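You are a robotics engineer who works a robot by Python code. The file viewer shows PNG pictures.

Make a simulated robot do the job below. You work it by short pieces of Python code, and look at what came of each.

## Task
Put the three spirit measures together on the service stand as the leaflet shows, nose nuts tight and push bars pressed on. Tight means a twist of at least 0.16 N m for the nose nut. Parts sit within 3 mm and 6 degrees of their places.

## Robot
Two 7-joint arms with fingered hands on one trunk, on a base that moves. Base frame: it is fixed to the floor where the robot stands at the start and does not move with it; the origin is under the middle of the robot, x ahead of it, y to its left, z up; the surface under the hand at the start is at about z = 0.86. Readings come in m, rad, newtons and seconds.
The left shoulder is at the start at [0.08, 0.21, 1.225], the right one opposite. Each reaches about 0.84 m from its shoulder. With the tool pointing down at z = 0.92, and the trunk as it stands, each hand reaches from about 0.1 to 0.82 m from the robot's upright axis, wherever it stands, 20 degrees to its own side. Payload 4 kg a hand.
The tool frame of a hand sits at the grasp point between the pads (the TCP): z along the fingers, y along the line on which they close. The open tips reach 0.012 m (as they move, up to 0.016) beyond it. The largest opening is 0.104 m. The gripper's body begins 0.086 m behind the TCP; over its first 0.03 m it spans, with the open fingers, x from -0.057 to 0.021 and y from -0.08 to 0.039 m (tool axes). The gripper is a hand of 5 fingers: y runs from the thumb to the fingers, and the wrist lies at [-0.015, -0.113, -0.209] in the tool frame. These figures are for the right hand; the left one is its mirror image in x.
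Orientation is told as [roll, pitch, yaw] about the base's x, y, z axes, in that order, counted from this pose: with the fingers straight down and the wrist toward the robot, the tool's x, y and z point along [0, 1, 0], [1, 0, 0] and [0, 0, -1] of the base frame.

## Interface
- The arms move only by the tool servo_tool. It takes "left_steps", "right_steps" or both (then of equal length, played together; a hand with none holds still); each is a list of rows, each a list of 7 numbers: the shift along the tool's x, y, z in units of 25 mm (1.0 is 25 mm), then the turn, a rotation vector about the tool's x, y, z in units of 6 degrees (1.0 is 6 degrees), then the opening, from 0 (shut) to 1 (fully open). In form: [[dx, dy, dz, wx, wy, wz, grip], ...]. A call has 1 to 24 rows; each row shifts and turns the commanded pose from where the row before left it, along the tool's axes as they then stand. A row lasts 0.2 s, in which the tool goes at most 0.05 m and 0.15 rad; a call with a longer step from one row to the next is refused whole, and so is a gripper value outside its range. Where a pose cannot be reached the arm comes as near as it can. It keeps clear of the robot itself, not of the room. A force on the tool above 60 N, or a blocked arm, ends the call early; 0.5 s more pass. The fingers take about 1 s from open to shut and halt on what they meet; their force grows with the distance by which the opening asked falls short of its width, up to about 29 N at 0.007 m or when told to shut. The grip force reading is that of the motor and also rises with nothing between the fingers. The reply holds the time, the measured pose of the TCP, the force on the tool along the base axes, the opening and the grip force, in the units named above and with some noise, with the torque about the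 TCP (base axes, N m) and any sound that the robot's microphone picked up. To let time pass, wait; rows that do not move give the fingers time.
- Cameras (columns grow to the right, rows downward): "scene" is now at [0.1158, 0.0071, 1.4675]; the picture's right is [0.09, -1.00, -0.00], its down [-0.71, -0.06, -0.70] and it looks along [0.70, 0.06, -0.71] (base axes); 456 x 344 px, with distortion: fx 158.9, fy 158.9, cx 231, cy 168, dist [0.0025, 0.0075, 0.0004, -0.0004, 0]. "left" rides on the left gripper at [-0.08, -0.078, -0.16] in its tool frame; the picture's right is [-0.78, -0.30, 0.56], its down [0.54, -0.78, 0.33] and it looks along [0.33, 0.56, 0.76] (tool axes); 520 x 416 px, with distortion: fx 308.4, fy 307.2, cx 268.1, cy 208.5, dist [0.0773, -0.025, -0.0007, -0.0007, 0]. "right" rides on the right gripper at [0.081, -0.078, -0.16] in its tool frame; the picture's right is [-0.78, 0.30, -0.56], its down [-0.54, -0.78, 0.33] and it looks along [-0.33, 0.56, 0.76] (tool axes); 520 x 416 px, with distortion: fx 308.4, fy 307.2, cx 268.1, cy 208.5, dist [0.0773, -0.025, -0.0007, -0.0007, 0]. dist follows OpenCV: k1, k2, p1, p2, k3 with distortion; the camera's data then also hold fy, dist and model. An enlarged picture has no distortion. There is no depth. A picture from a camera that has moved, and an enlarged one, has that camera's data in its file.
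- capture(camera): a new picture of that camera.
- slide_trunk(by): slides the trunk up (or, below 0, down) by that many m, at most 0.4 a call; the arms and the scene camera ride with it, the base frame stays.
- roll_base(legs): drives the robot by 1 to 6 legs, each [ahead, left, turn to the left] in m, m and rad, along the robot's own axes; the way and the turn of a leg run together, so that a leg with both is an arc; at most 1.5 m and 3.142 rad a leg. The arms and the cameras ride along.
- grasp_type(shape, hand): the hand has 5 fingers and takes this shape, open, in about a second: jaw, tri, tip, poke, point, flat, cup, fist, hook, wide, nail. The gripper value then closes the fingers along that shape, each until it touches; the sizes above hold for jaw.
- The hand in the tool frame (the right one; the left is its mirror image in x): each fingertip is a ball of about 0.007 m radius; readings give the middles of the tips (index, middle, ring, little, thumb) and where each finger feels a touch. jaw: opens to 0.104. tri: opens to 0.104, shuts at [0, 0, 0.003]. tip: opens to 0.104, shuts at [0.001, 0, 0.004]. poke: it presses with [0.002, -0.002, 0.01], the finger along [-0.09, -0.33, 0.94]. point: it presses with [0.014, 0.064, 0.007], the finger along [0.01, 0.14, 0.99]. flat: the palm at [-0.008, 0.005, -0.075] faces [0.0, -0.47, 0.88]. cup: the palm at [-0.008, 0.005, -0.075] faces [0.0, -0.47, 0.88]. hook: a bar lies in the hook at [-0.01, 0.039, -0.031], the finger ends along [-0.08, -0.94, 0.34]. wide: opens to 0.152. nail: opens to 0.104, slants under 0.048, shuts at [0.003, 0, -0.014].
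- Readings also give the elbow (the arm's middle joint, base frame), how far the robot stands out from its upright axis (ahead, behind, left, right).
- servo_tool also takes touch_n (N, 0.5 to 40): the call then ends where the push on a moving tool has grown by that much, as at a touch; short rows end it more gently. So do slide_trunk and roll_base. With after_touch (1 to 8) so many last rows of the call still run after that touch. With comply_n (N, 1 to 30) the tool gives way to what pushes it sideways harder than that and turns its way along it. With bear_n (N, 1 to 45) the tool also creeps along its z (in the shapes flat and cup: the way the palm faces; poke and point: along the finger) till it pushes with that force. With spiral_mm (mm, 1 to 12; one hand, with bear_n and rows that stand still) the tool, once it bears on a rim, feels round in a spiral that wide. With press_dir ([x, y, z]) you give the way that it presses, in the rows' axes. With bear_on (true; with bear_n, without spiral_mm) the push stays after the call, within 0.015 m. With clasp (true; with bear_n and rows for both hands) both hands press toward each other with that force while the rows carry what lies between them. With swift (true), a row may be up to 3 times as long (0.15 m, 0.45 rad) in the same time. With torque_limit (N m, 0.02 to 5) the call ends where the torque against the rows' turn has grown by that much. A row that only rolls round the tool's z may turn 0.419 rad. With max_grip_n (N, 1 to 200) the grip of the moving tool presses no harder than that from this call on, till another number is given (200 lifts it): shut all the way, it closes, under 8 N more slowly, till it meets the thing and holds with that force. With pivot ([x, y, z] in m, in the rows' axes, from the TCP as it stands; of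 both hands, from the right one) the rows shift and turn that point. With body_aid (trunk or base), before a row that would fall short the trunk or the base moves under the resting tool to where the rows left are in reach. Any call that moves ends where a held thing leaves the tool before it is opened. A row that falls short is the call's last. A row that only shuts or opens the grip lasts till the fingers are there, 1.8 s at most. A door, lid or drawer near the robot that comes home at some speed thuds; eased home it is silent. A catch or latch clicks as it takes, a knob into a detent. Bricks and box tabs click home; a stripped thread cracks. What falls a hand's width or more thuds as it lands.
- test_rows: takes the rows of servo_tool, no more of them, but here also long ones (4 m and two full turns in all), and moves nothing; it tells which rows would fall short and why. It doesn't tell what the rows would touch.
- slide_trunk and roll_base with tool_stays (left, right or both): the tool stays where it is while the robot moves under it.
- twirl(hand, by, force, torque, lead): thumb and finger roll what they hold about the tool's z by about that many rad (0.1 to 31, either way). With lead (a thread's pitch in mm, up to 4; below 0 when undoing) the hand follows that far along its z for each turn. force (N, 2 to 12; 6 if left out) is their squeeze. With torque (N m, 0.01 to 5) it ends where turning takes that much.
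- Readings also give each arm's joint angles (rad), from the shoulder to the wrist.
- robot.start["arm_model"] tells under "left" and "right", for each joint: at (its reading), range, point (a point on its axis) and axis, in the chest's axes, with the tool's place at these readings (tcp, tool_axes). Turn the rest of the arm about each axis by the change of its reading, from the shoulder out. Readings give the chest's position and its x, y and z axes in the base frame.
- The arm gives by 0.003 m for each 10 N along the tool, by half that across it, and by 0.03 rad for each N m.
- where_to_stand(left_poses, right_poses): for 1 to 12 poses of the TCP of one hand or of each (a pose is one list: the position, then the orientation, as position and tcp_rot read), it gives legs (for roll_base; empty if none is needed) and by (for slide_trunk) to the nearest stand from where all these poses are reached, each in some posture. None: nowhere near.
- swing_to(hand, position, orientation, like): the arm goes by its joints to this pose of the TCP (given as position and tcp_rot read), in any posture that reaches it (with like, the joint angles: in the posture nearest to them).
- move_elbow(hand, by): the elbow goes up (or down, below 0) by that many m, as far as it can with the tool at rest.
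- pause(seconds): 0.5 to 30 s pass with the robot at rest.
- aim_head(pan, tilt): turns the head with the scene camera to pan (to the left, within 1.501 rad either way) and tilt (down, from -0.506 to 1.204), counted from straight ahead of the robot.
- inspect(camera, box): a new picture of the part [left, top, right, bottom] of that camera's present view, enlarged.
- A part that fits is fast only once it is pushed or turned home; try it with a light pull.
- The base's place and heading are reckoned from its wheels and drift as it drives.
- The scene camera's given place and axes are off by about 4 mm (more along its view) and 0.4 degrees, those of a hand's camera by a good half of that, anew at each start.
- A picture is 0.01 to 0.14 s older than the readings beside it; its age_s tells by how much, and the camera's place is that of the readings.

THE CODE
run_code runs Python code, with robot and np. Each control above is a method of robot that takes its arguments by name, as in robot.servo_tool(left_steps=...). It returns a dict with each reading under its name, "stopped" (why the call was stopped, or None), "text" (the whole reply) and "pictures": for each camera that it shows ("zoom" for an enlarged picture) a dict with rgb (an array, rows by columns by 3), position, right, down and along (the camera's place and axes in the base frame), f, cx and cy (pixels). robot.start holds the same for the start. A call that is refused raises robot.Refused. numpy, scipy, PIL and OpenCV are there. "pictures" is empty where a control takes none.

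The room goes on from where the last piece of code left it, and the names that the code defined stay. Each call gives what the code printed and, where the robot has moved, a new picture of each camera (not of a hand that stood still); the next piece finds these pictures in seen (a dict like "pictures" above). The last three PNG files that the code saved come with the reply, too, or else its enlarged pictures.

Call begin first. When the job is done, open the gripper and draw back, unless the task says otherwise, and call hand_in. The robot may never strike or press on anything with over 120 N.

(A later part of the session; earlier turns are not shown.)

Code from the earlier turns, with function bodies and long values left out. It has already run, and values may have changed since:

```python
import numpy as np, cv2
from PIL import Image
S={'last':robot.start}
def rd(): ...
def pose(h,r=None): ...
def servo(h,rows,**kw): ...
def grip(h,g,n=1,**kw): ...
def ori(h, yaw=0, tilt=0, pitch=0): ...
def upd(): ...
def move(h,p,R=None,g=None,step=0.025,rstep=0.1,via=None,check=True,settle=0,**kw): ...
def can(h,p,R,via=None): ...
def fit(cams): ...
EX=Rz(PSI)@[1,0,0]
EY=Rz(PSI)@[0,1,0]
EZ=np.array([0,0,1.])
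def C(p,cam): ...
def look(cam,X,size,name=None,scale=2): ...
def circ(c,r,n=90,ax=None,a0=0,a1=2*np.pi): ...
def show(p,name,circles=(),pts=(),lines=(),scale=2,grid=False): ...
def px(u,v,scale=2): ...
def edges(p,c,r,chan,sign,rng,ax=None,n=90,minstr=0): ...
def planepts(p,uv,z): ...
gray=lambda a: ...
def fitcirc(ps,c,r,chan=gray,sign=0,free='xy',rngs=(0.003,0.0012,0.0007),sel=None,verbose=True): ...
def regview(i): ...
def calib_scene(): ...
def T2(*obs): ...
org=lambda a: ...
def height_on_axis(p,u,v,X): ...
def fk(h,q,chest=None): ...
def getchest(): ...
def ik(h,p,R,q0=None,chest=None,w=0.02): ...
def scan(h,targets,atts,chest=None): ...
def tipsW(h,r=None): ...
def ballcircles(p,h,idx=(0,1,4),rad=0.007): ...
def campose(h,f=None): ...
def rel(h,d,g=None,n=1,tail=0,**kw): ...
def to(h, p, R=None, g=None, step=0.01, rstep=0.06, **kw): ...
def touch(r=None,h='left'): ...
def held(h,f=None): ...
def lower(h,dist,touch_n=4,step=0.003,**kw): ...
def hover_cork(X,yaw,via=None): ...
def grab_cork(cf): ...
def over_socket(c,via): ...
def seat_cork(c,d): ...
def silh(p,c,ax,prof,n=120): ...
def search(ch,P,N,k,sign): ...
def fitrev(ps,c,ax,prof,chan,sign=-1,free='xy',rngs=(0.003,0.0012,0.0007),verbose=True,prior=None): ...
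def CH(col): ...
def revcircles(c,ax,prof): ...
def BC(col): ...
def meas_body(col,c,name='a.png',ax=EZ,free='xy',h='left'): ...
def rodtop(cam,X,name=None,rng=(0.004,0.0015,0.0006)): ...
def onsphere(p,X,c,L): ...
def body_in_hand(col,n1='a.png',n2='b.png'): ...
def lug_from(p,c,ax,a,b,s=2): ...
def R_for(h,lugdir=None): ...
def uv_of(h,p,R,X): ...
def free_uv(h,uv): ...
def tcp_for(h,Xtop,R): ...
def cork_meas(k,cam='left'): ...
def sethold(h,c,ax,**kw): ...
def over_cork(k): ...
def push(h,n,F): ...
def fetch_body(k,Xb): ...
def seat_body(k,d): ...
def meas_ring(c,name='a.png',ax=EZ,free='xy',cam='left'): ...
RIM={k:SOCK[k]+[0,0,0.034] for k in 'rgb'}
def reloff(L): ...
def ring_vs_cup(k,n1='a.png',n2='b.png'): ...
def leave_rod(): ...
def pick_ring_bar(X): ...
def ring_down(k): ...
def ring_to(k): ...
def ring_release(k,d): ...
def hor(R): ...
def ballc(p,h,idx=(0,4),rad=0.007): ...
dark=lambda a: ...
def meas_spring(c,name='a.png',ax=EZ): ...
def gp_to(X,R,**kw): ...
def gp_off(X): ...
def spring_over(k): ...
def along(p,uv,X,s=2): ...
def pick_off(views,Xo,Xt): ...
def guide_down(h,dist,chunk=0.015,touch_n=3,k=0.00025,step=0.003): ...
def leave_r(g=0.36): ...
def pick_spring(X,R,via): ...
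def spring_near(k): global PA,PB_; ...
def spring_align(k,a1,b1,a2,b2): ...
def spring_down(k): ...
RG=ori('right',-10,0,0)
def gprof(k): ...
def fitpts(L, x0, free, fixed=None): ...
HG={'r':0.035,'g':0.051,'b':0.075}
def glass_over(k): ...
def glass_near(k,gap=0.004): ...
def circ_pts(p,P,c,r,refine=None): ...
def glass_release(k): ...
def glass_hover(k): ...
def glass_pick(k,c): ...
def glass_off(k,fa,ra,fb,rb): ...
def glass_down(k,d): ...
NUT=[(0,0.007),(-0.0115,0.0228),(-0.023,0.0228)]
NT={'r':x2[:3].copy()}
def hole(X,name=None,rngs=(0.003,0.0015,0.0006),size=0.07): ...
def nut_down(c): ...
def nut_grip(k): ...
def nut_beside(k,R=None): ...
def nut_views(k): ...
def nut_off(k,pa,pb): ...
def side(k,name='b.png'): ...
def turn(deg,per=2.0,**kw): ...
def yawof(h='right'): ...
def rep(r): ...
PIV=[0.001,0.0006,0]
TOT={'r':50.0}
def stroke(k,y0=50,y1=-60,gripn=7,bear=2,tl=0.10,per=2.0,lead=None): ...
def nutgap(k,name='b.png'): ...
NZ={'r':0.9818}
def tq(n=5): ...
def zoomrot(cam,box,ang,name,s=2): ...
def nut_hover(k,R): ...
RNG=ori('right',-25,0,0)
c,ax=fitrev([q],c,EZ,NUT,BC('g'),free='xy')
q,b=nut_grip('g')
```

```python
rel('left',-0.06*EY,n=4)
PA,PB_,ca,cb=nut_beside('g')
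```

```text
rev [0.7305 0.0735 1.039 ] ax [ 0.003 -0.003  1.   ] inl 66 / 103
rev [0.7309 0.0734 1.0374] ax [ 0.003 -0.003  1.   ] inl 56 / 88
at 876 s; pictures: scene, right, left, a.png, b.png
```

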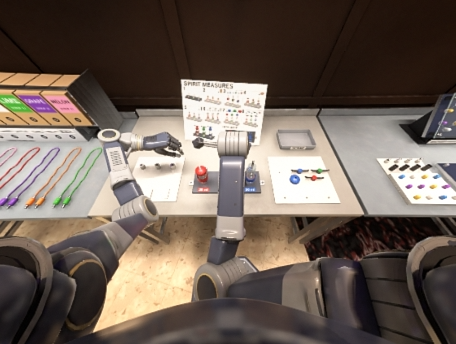

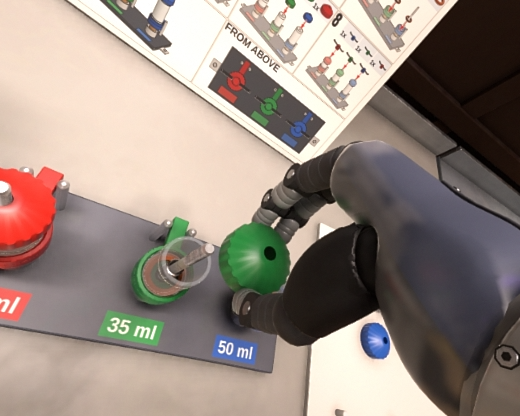

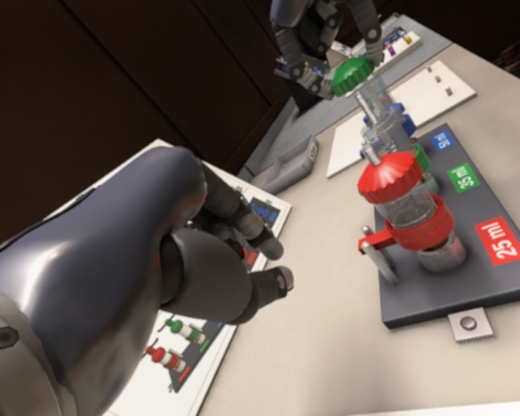

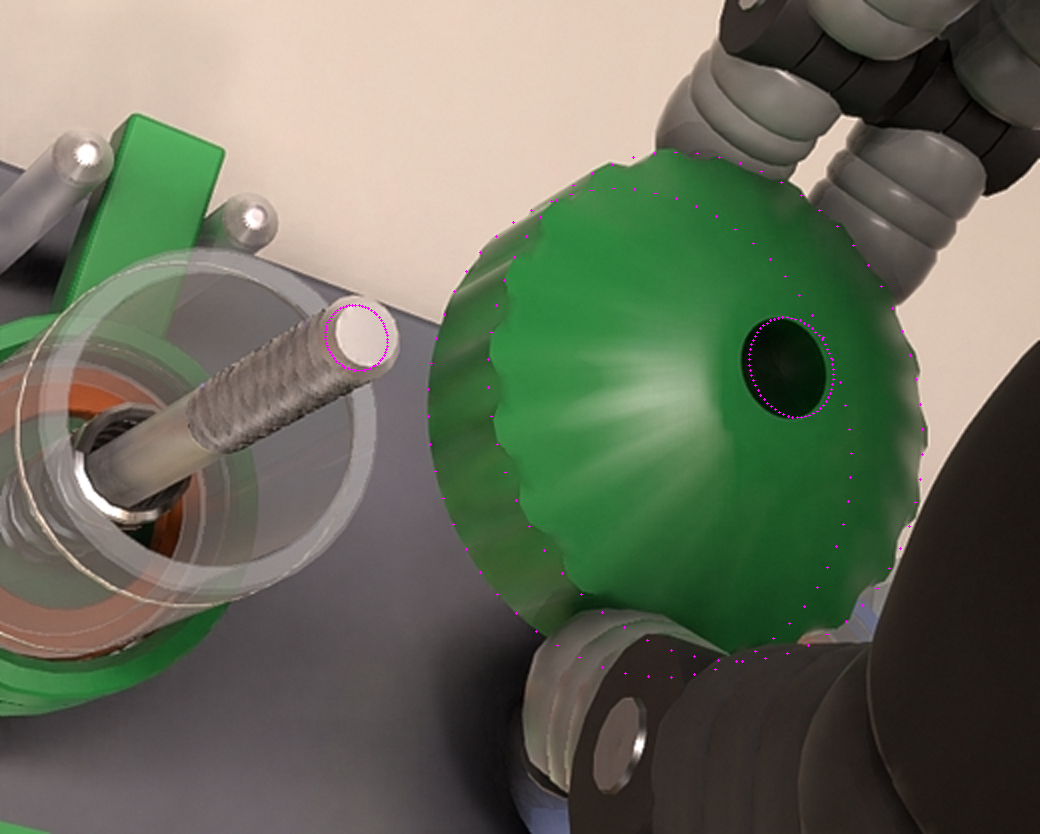

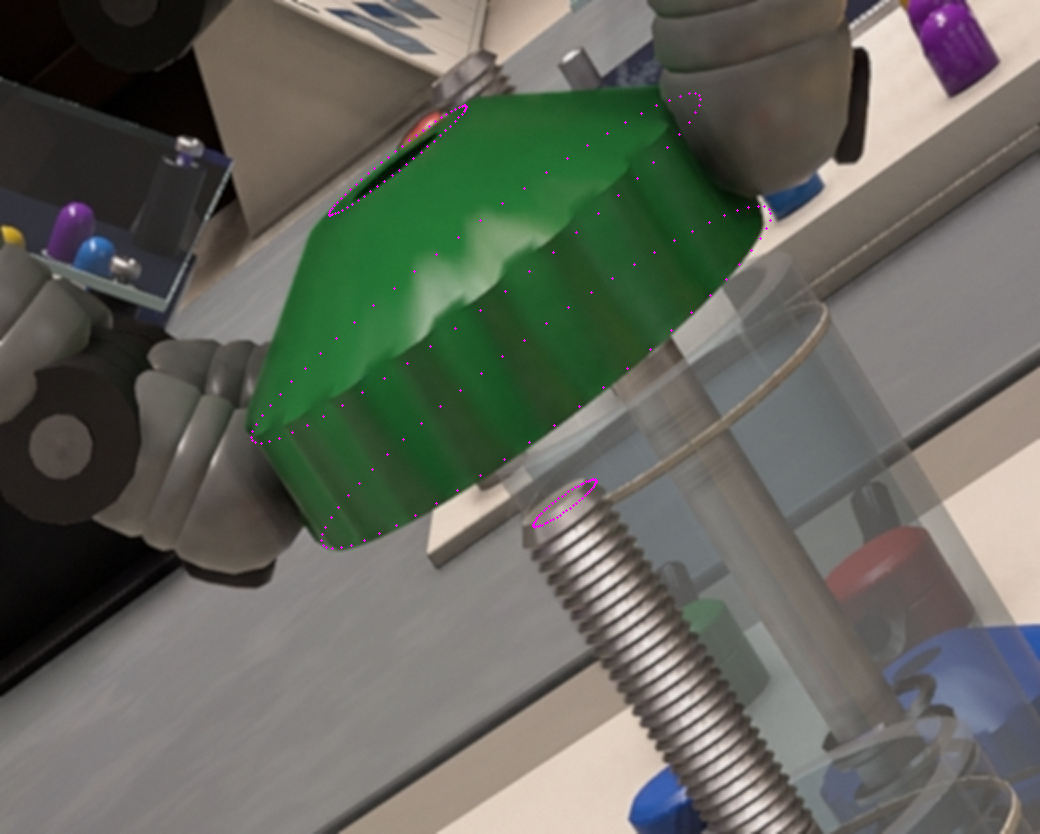

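```python
d=nut_off('g',(363,335),(556,500))
rel('right',[-d[0]-0.0003,-d[1],-(d[2]-0.0065)],n=4,tail=2)
side('g')
c,ax=held('right');a=look('right',c-[0,0,0.03],0.09)
ca,_=fitrev([a],c,ax,NUT,BC('g'),free='xy');show(a,'a.png',circles=revcircles(ca,ax,NUT[1:])+[(np.r_[ca[:2],0.972],0.018),(np.r_[ca[:2],0.925],0.0228)])
```

```text
mouth - rod top [ -2.5949 -28.1242   8.3163] [0.2, 0.2]
rev [0.7328 0.1031 1.0348] ax [ 0.004 -0.001  1.   ] inl 60 / 81
nut top - rod top 25.309928025044613
rev [0.7325 0.1031 1.0352] ax [ 0.004 -0.001  1.   ] inl 56 / 93
at 878 s; pictures: scene, right, b.png, a.png
```

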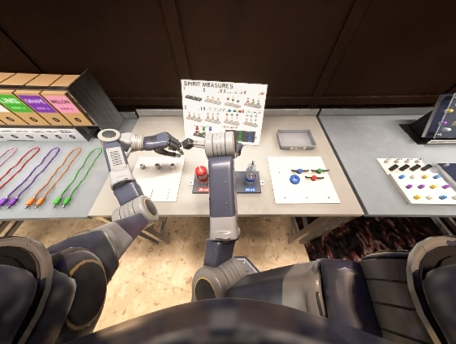

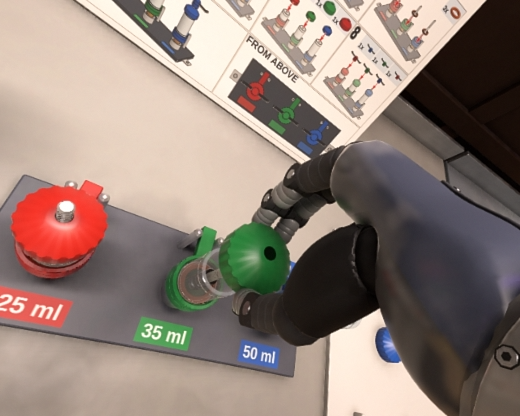

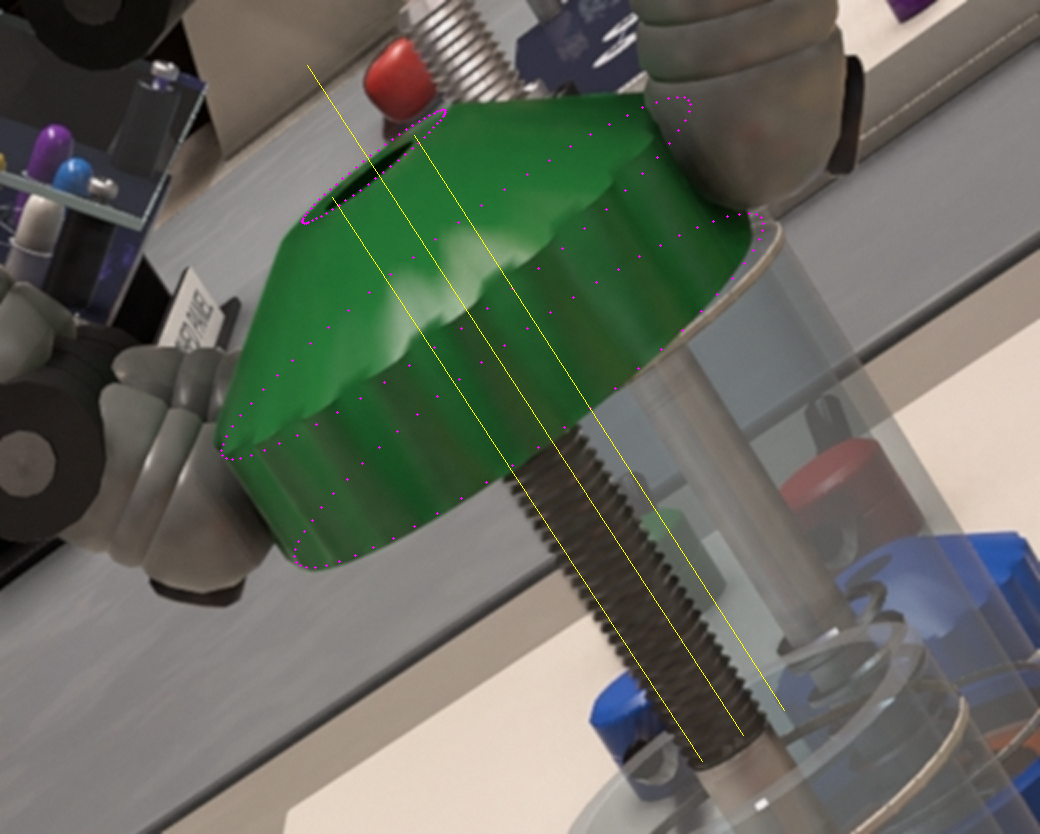

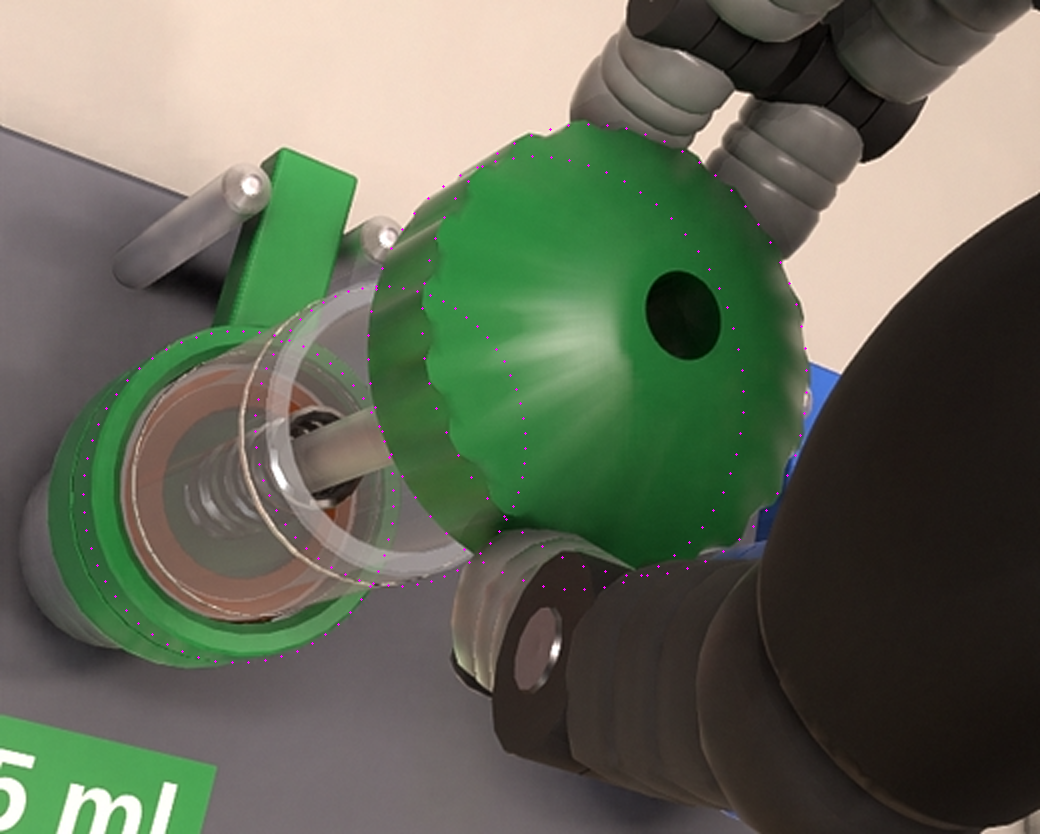

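```python
rel('right',0.0006*EX-0.0006*EY,n=1,tail=1)
def nut_slide(k):
    for i in range(3):
        r=lower('right',0.014,2,step=0.001)
        s=r['stopped'];r=upd();print(r['right_mean force'],r['right_wrist_torque'])
        if s: break
    cb=side(k);NZ[k]=cb[2];TOT[k]=0.0
    look('right',cb-[0,0,0.02],0.09,'a.png')
nut_slide('g')
```

```text
lowered 14.2 of 14.0 mm stop: None F [0.3, -0.1, 0.4] z 1.0113 []
[0.41, -0.17, -0.49] [0.0, -0.01, 0.0]
lowered 14.4 of 14.0 mm stop: None F [0.3, 0.1, -0.9] z 0.9968 []
[0.02, 0.06, 0.15] [0.0, -0.03, -0.01]
lowered 10.0 of 14.0 mm stop: stopped in row 13 (right hand): the force on the tool changed by as much as was asked; the commanded pose now lies on the row's line, as far along as the tool got F [0.4, -0.2, 0.5] z 0.9867 []
[0.13, -0.43, 0.21] [-0.02, 0.0, 0.02]
rev [0.734  0.1029 0.9988] ax [ 0.004 -0.002  1.   ] inl 48 / 83
nut top - rod top -10.722066008033938
at 889 s; pictures: scene, right, b.png, a.png
```

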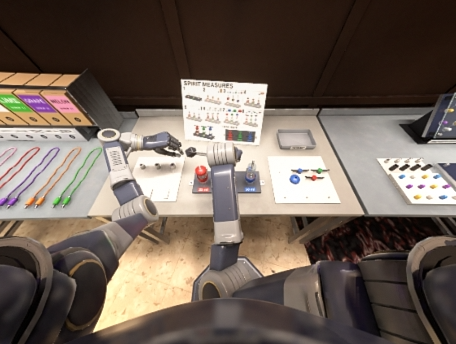

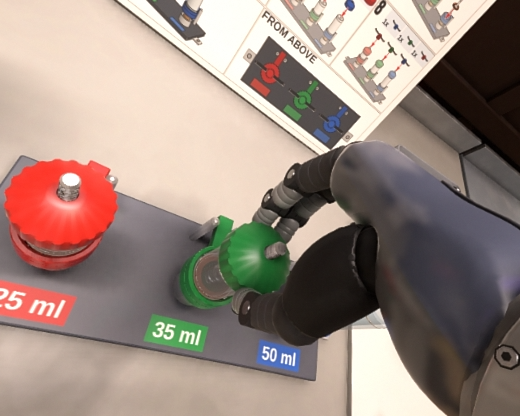

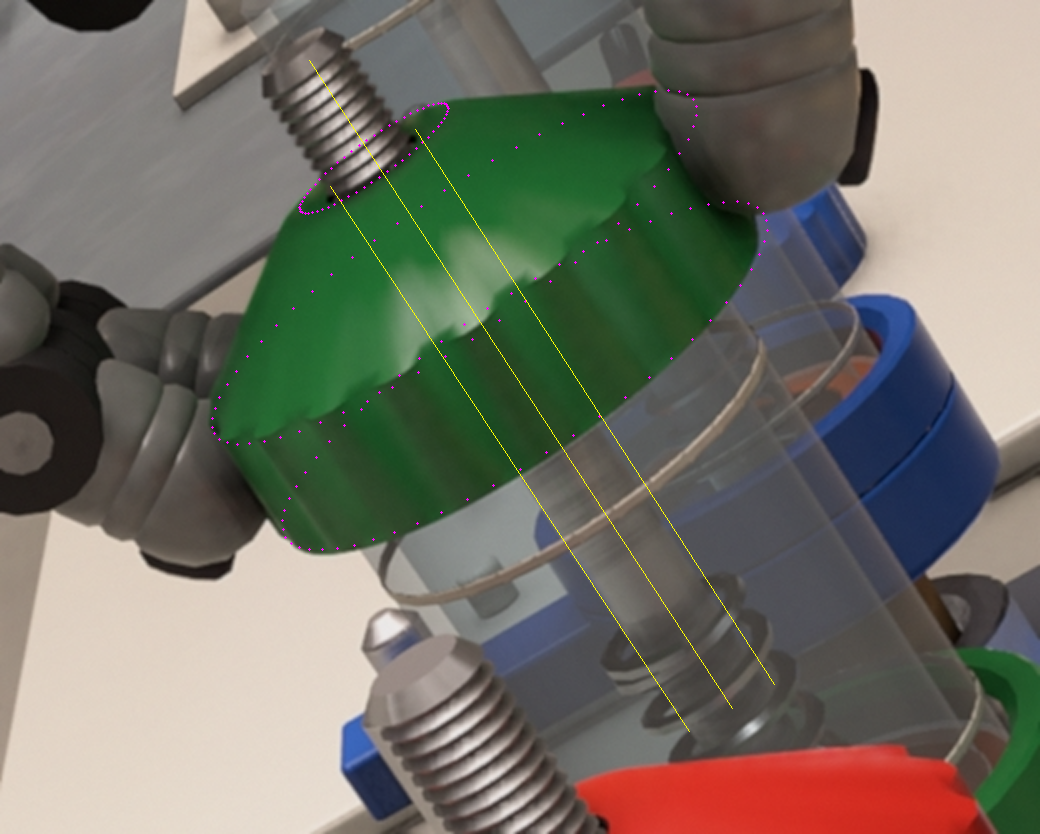

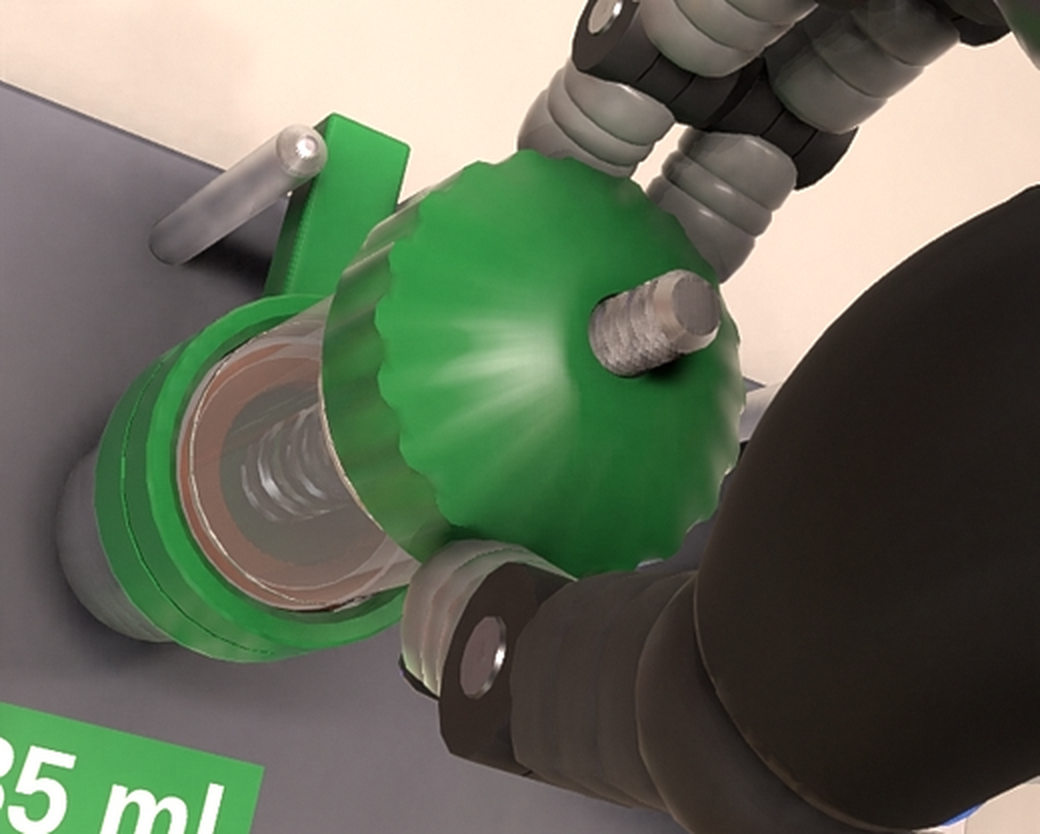

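```python
p0,Ra=pose('right')
for yaw in (-60,50): print(yaw,can('right',p0,ori('right',yaw,0,0)))
ya=yawof();r=turn(50,per=1.0,bear_n=3,torque_limit=0.12,pivot=PIV);rep(r);TOT['g']+=ya-yawof()
r=stroke('g',bear=2,gripn=9)
for i in range(2):
    if r['stopped']: break
    r=stroke('g',bear=0,lead=1.3,gripn=9)
grip('right',0.56);turn(yawof()+10,per=3,pivot=PIV);upd()
nutgap('g');
```

```text
-60 (True, 'every row is in reach')
50 (True, 'every row is in reach')
yaw -60.0 z 0.9885 F [-0.2, -0.4, 1.7] T [-0.01, 0.01, 0.03] gf 11.8 None []
yaw -60.1 z 0.9873 F [-1.2, 1.1, 1.5] T [0.01, 0.0, 0.06] gf 9.5 None []
yaw -60.3 z 0.9841 F [-0.4, 0.5, 0.0] T [0.02, 0.01, 0.03] gf 5.8 None []
yaw -60.0 z 0.9846 F [0.0, 1.3, 0.0] T [0.01, 0.04, 0.02] gf 8.9 None []
nut bottom above glass top 1.26 mm dx 0.33 turned 380
at 917 s; pictures: scene, right, b.png
```

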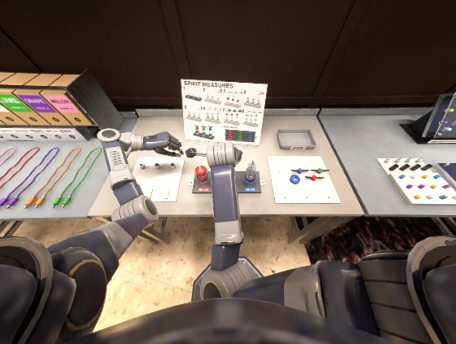

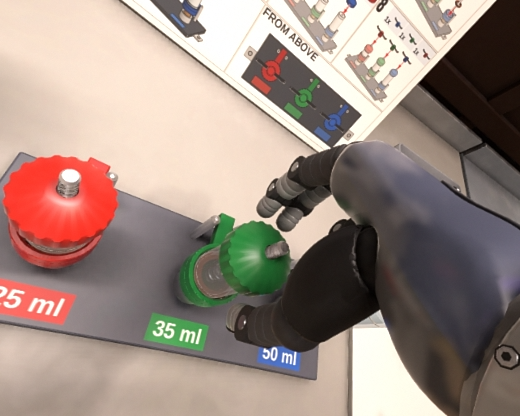

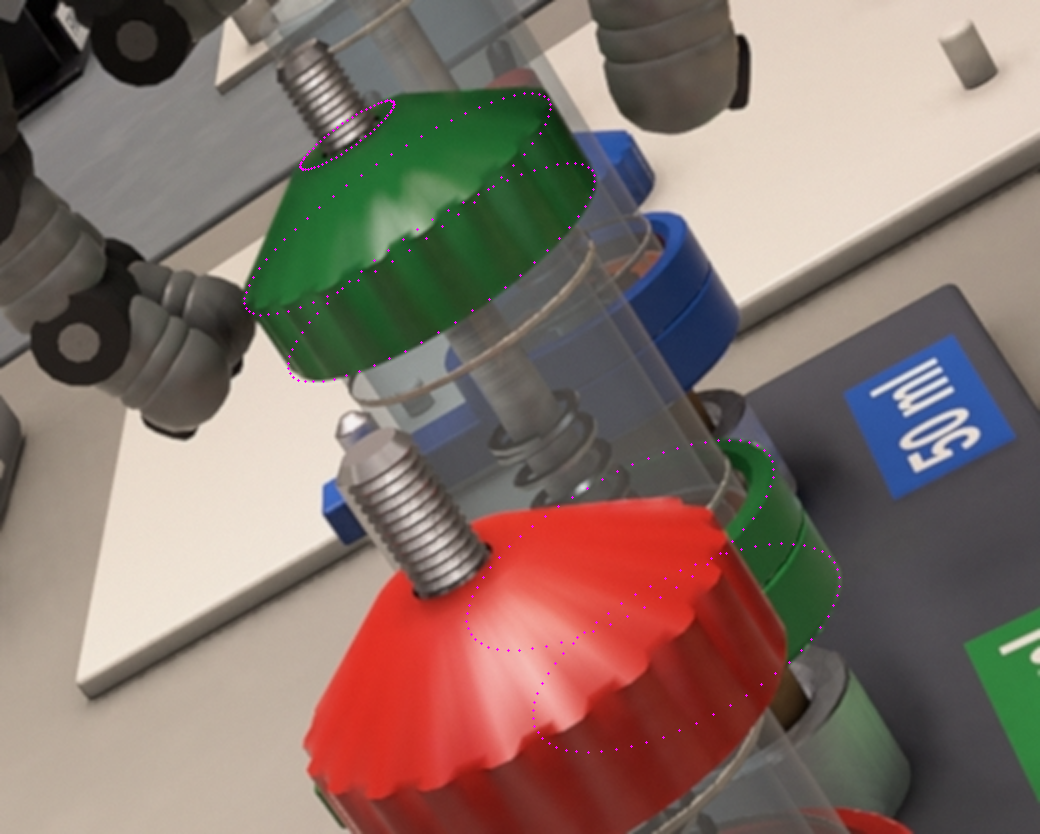

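```python
def run_down(k,n=8):
    for i in range(n):
        r=stroke(k,bear=0,lead=1.3,gripn=9,per=1.5,tl=0.09)
        if r['stopped']: break
    if not r['stopped']:
        grip('right',0.56);turn(yawof()+10,per=3,pivot=PIV)
    r=upd();rep(r);print(r.get('right_touch'))
    nutgap(k)
run_down('g')
```

```text
yaw -60.4 z 0.9860 F [-0.1, 0.9, -0.3] T [0.02, 0.01, 0.06] gf 8.9 None []
yaw -59.9 z 0.9860 F [-0.6, -0.2, 1.0] T [0.05, 0.03, 0.04] gf 9.1 None []
yaw -60.0 z 0.9851 F [-0.1, 0.4, 0.6] T [0.01, 0.0, 0.05] gf 8.7 None []
yaw -59.9 z 0.9845 F [-0.2, 1.2, 0.3] T [0.05, 0.03, 0.05] gf 8.5 None []
yaw -59.9 z 0.9858 F [-0.7, 0.0, 0.0] T [0.07, 0.03, 0.06] gf 8.8 None []
yaw -60.1 z 0.9852 F [-0.5, 0.8, 0.3] T [0.03, 0.01, 0.03] gf 8.8 None []
yaw 7.7 z 0.9869 F [-0.1, -0.3, -0.2] T [-0.01, 0.02, 0.08] gf 8.8 stopped in row 7 (right hand): the torque grew by the amount asked; the commanded pose is now the measured one []
yaw 7.7 z 0.9868 F [0.7, 1.1, 0.1] T [-0.02, 0.0, 0.08] gf 9.0 None []
[[0.0082, 0.0219, 0.0036], [-0.0063, 0.0208, 0.0038], None, None, [0.001, -0.0214, 0.0029]]
nut bottom above glass top -0.96 mm dx 0.58 turned 1082
at 974 s; pictures: scene, right, b.png
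```

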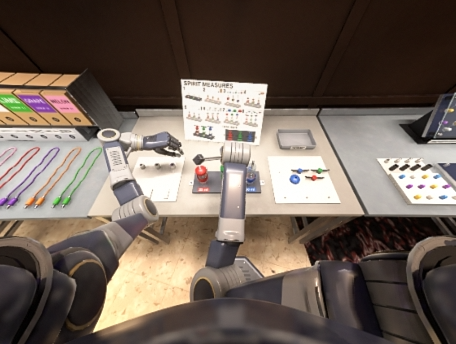

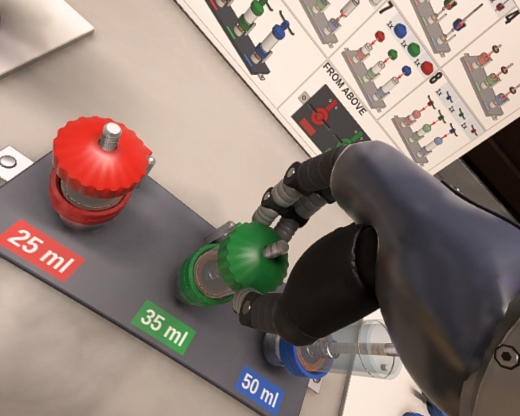

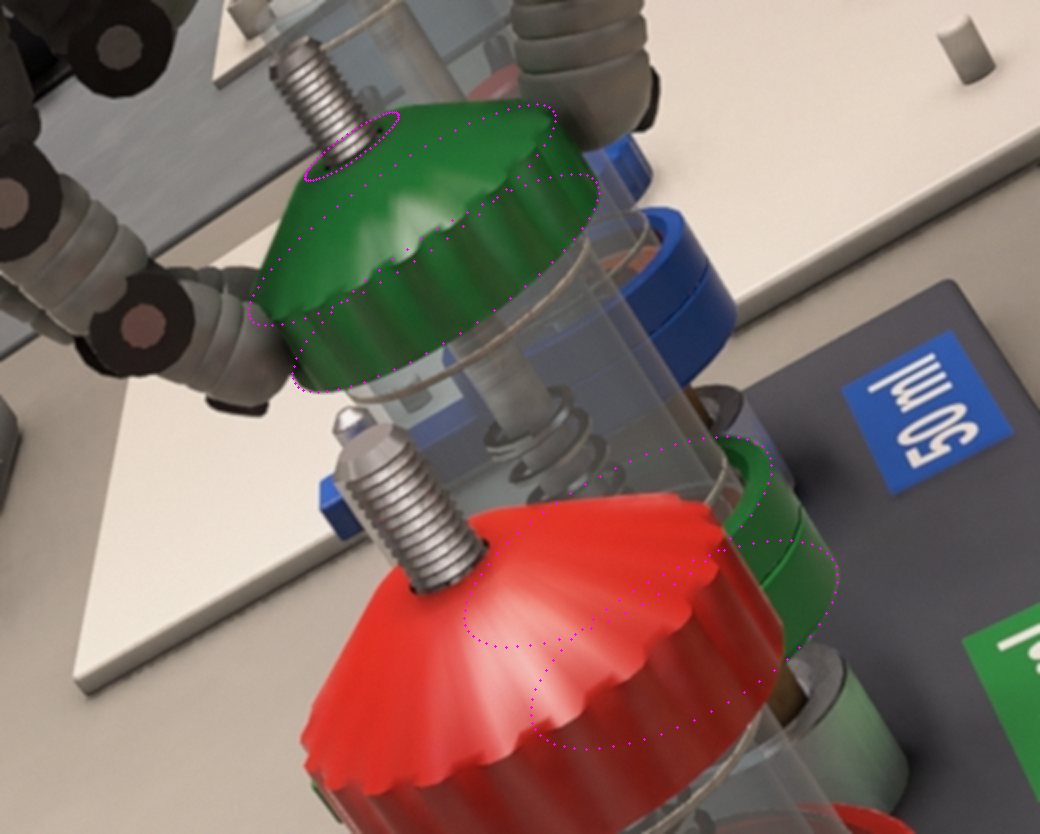

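```python
def tighten(k,target=0.235,dz=0.0):
    grip('right',0.56)
    if dz: rel('right',[0,0,dz])
    if abs(yawof()-20)>15: turn(yawof()-20,per=3,pivot=PIV)
    t0=tq(4);print('zero',t0.round(3))
    grip('right',0.47,max_grip_n=5);grip('right',0.0,max_grip_n=8);r=grip('right',0.0,max_grip_n=14);print(r['right_touch'],r['right_gripper_force'])
    t=tq(2)
    for i in range(22):
        a=4 if t[2]<0.15 else 2
        r=servo('right',[[0,0,0,0,0,a/12,0.0]]*2,pivot=PIV);TOT[k]+=a
        t=tq(3);print('yaw %.1f'%yawof(),t.round(3),S['last']['right_mean force'],S['last']['right_gripper_force'],[l for l in r['text'].split('\n') if 'sound' in l.lower()])
        if t[2]>target: break
    print('hold',tq(5).round(3))
tighten('g',dz=-0.003)
```

```text
zero [-0.017  0.028 -0.002]
[[0.0086, 0.0215, 0.0059], [-0.006, 0.0185, 0.0045], None, None, [0.001, -0.0224, 0.0035]] 10.0
yaw 3.9 [-0.003 -0.043  0.177] [-0.04, 0.87, 0.07] 14.0 []
yaw 1.8 [-0.017  0.     0.193] [0.35, 0.92, 0.99] 14.0 []
yaw -0.0 [0.003 0.033 0.22 ] [0.09, 0.9, 0.31] 14.6 []
yaw -2.0 [ 0.003 -0.003  0.267] [0.02, 0.63, -0.28] 13.6 []
hold [0.    0.    0.232]
at 994 s; pictures: scene, right
```

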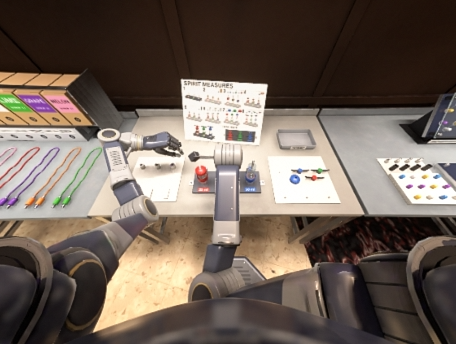

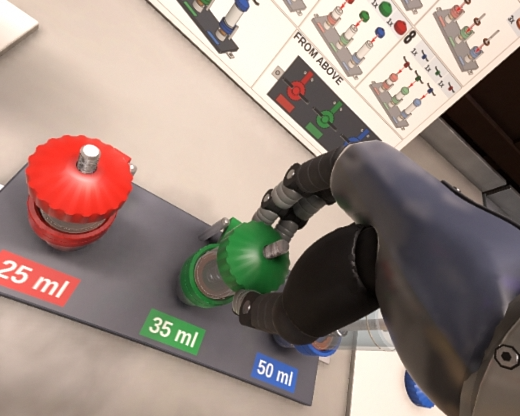

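```python
def finish(k,extra=1.5):
    if extra: r=servo('right',[[0,0,0,0,0,extra/6,0.0]],pivot=PIV);TOT[k]+=extra;print([l for l in r['text'].split('\n') if 'sound' in l.lower()])
    print('hold',tq(5).round(3))
    grip('right',0.56)
    rel('right',[0,0,0.02],n=3);rel('right',[0,0,0.05],n=3,tail=1)
    nutgap(k)
    look('right',RIM[k]+[0,0,HG[k]*0.7],0.09+0.6*HG[k],'a.png')
finish('g')
for yaw in (60,70,-120):
    R=ori('right',yaw,0,0);print(yaw,can('right',NT['b']-[0,0,0.011],R,via=[([0.70,-0.15,1.07],RG),(NT['b']+[0,0,0.1],R)]))
```

```text
[]
hold [ 0.014 -0.006  0.26 ]
nut bottom above glass top -1.00 mm dx 0.01 turned 1093
60 (True, 'every row is in reach')
70 (True, 'every row is in reach')
-120 (True, 'every row is in reach')
at 1001 s; pictures: scene, right, b.png, a.png
```

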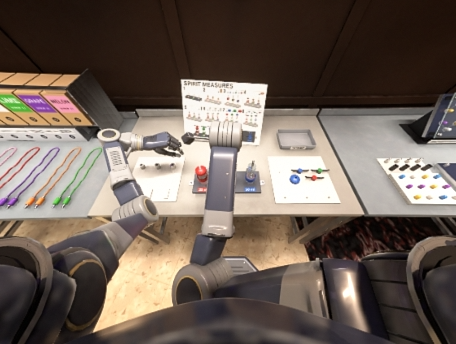

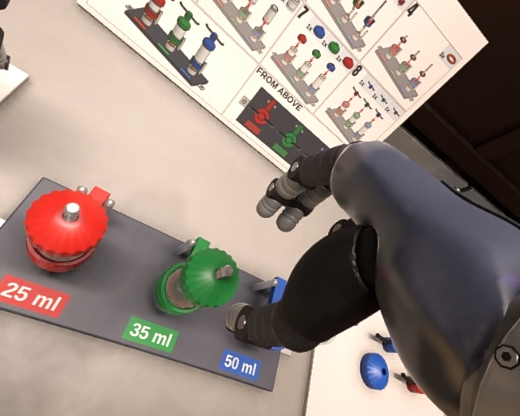

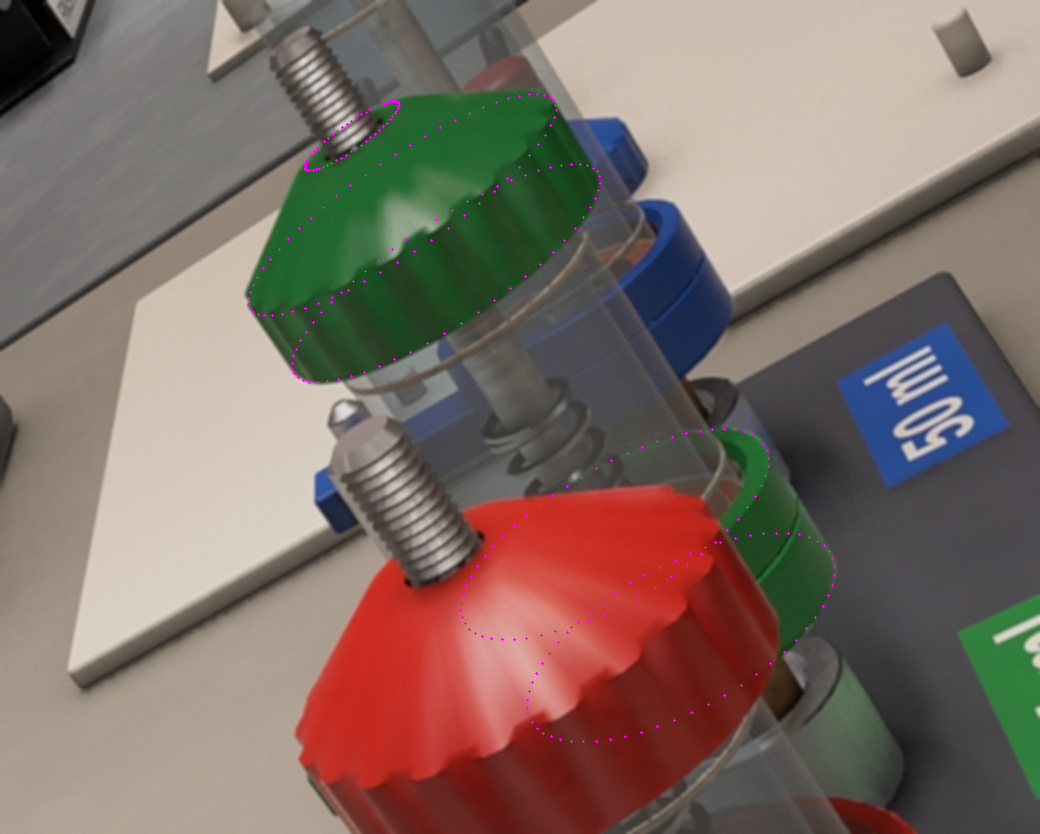

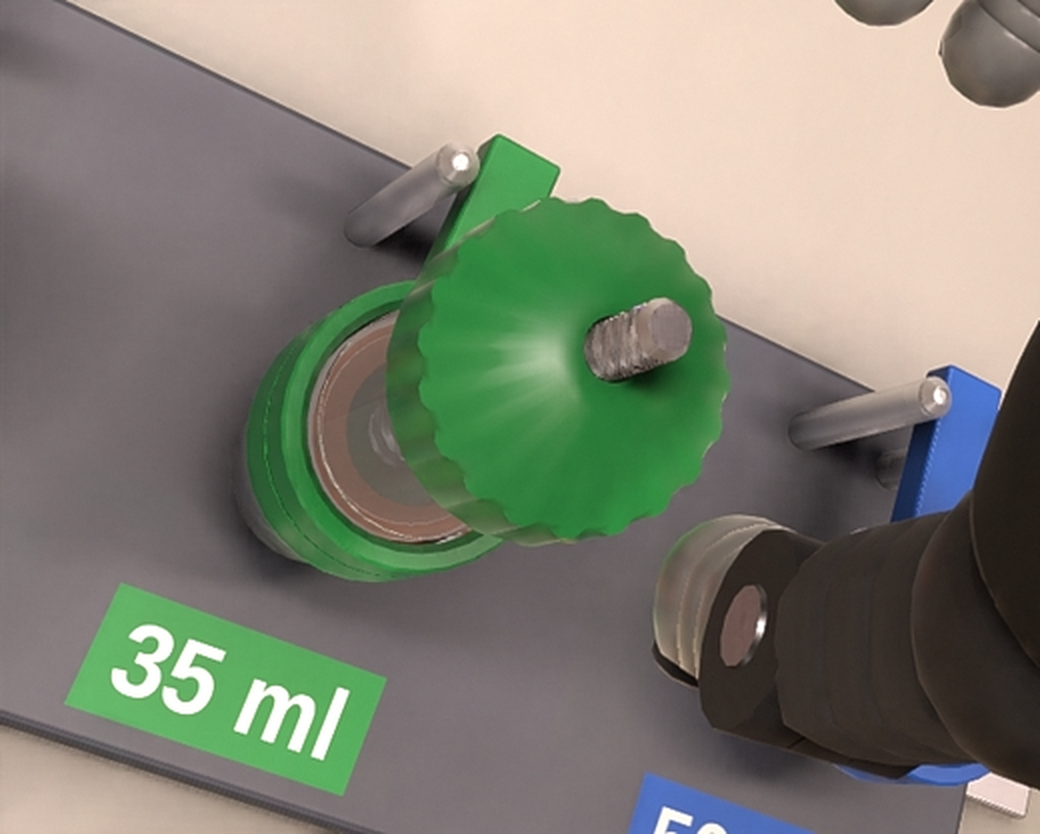

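```python
RNB=ori('right',65,0,0)
c=nut_hover('b',RNB)
```

```text
rev [ 0.7176 -0.2171  0.89  ] ax [0. 0. 1.] inl 87 / 118
[-0.0001 -0.001   0.0157]
at 1008 s; pictures: scene, right, a.png
```

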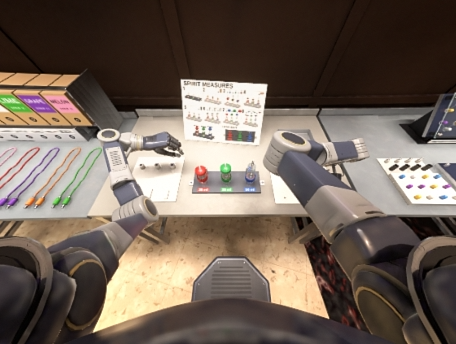

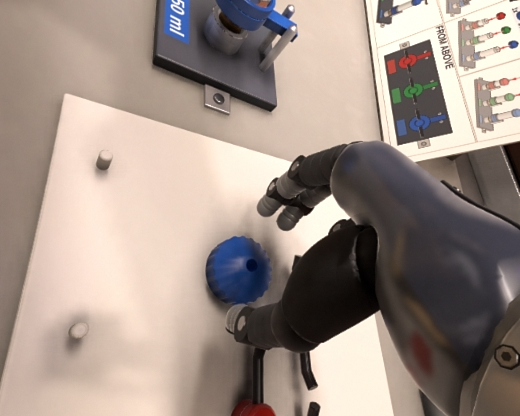

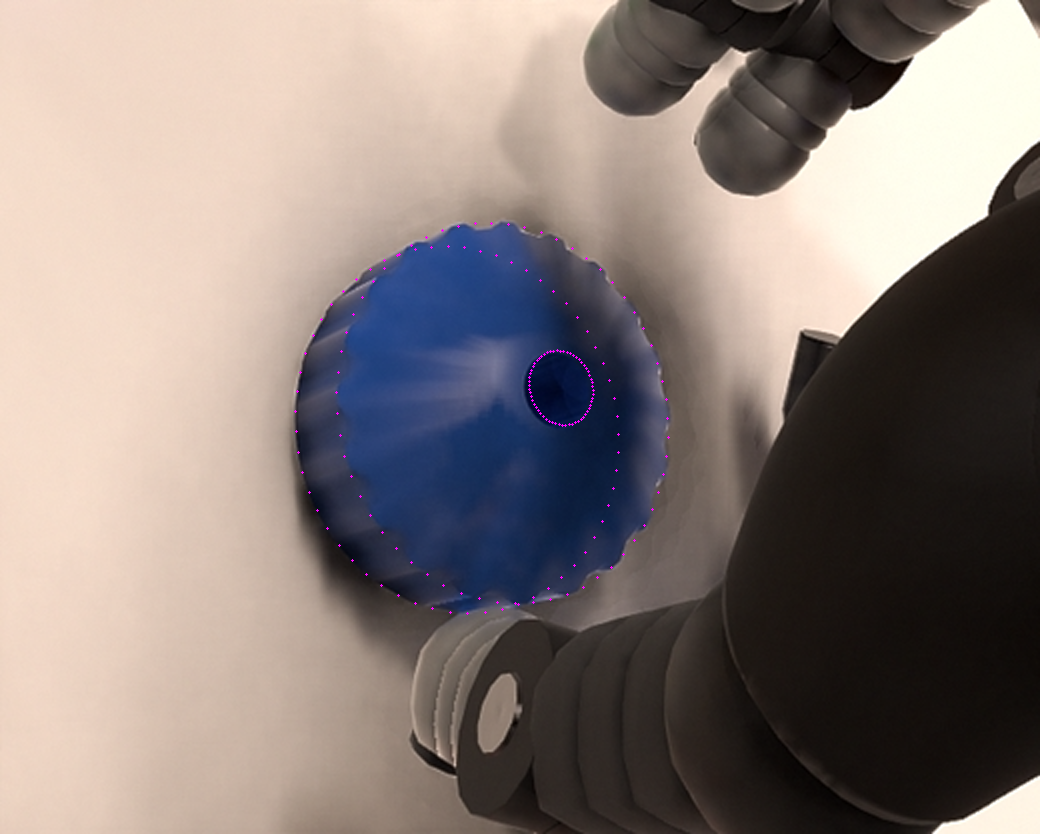

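```python
grip('right',0.55)
q=look('right',c-[0,0,0.008],0.10);c,ax=fitrev([q],c,EZ,NUT,BC('b'),free='xy')
r=nut_down(c)
q,b=nut_grip('b')
```

```text
rev [ 0.7176 -0.2171  0.89  ] ax [0. 0. 1.] inl 81 / 115
lowered 23.6 of 22.3 mm stop: None F [-0.5, 0.0, 0.1] z 0.8831 []
lowered 2.2 of 6.0 mm stop: stopped in row 5 (right hand): the force on the tool changed by as much as was asked; the commanded pose now lies on the row's line, as far along as the tool got F [0.8, 1.1, 0.3] z 0.8809 []
None
nut top in tool [ 0.0007 -0.0014 -0.0106]
[[0.0081, 0.0208, 0.0034], [-0.0069, 0.0208, 0.0034], None, None, [0.0001, -0.022, 0.003]] 0.0368 12.1
[[0.0077, 0.0207, 0.0044], [-0.0066, 0.0205, 0.0037], None, None, [0.0001, -0.0221, 0.0035]] 11.8
rev [ 0.7163 -0.216   0.9211] ax [0. 0. 1.] inl 54 / 87
{'top': array([ 0.0019, -0.0001, -0.0098]), 'ax': array([-0.0008, -0.0008, -1.    ])}
at 1017 s; pictures: scene, right, a.png, b.png
```

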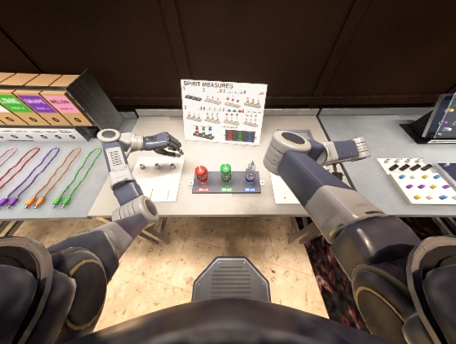

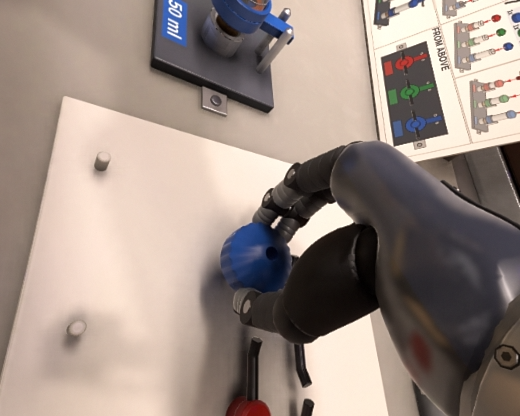

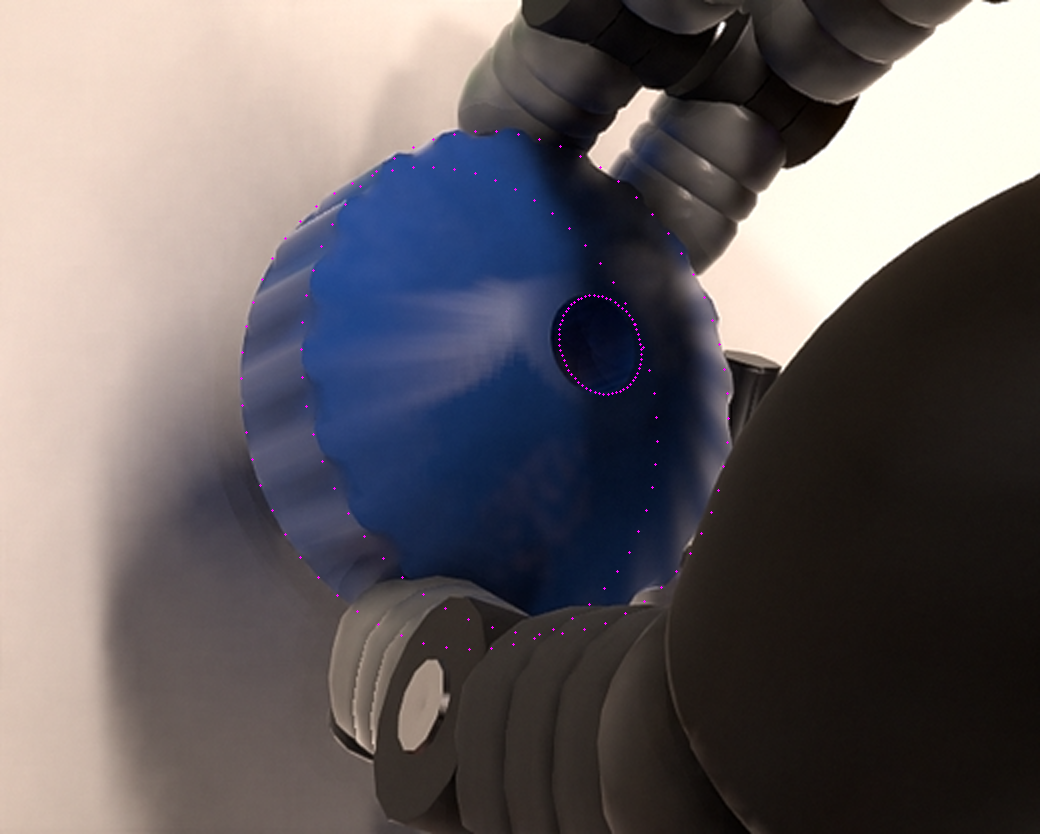

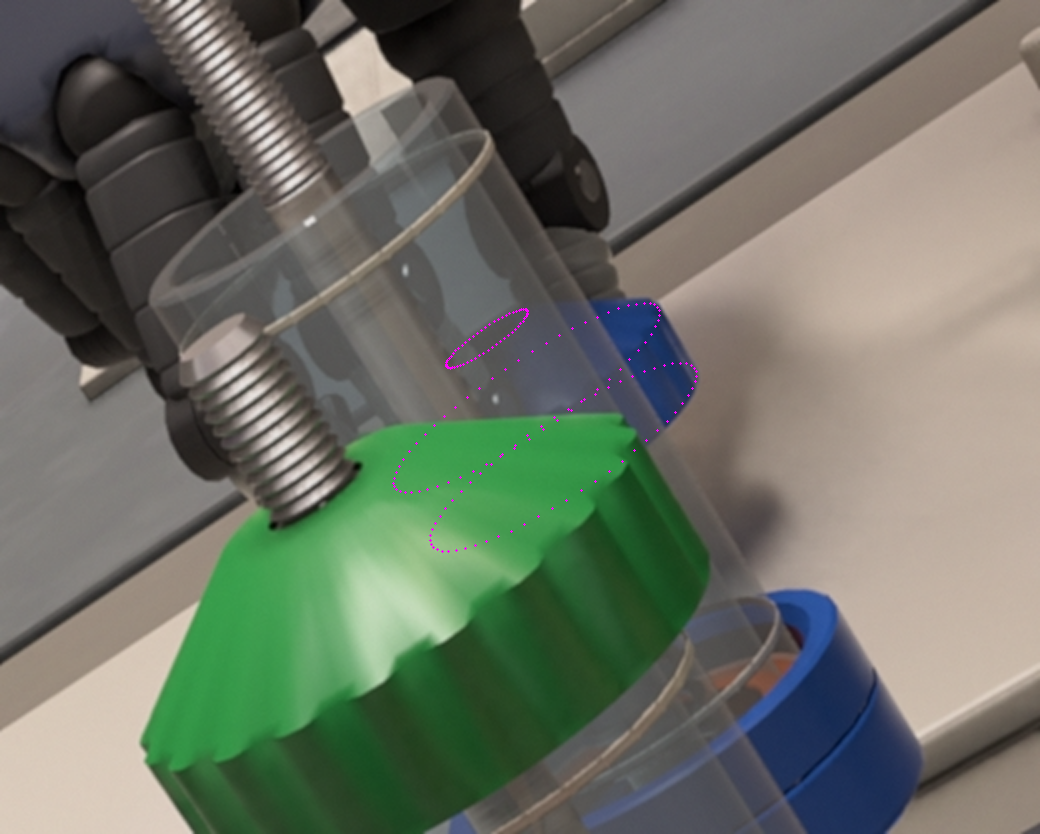

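```python
PA,PB_,ca,cb=nut_beside('b')
```

```text
rev [ 0.724  -0.0315  1.0607] ax [0.001 0.001 1.   ] inl 62 / 98
rev [ 0.724  -0.0315  1.0594] ax [0.001 0.001 1.   ] inl 70 / 98
at 1024 s; pictures: scene, right, a.png, b.png
```

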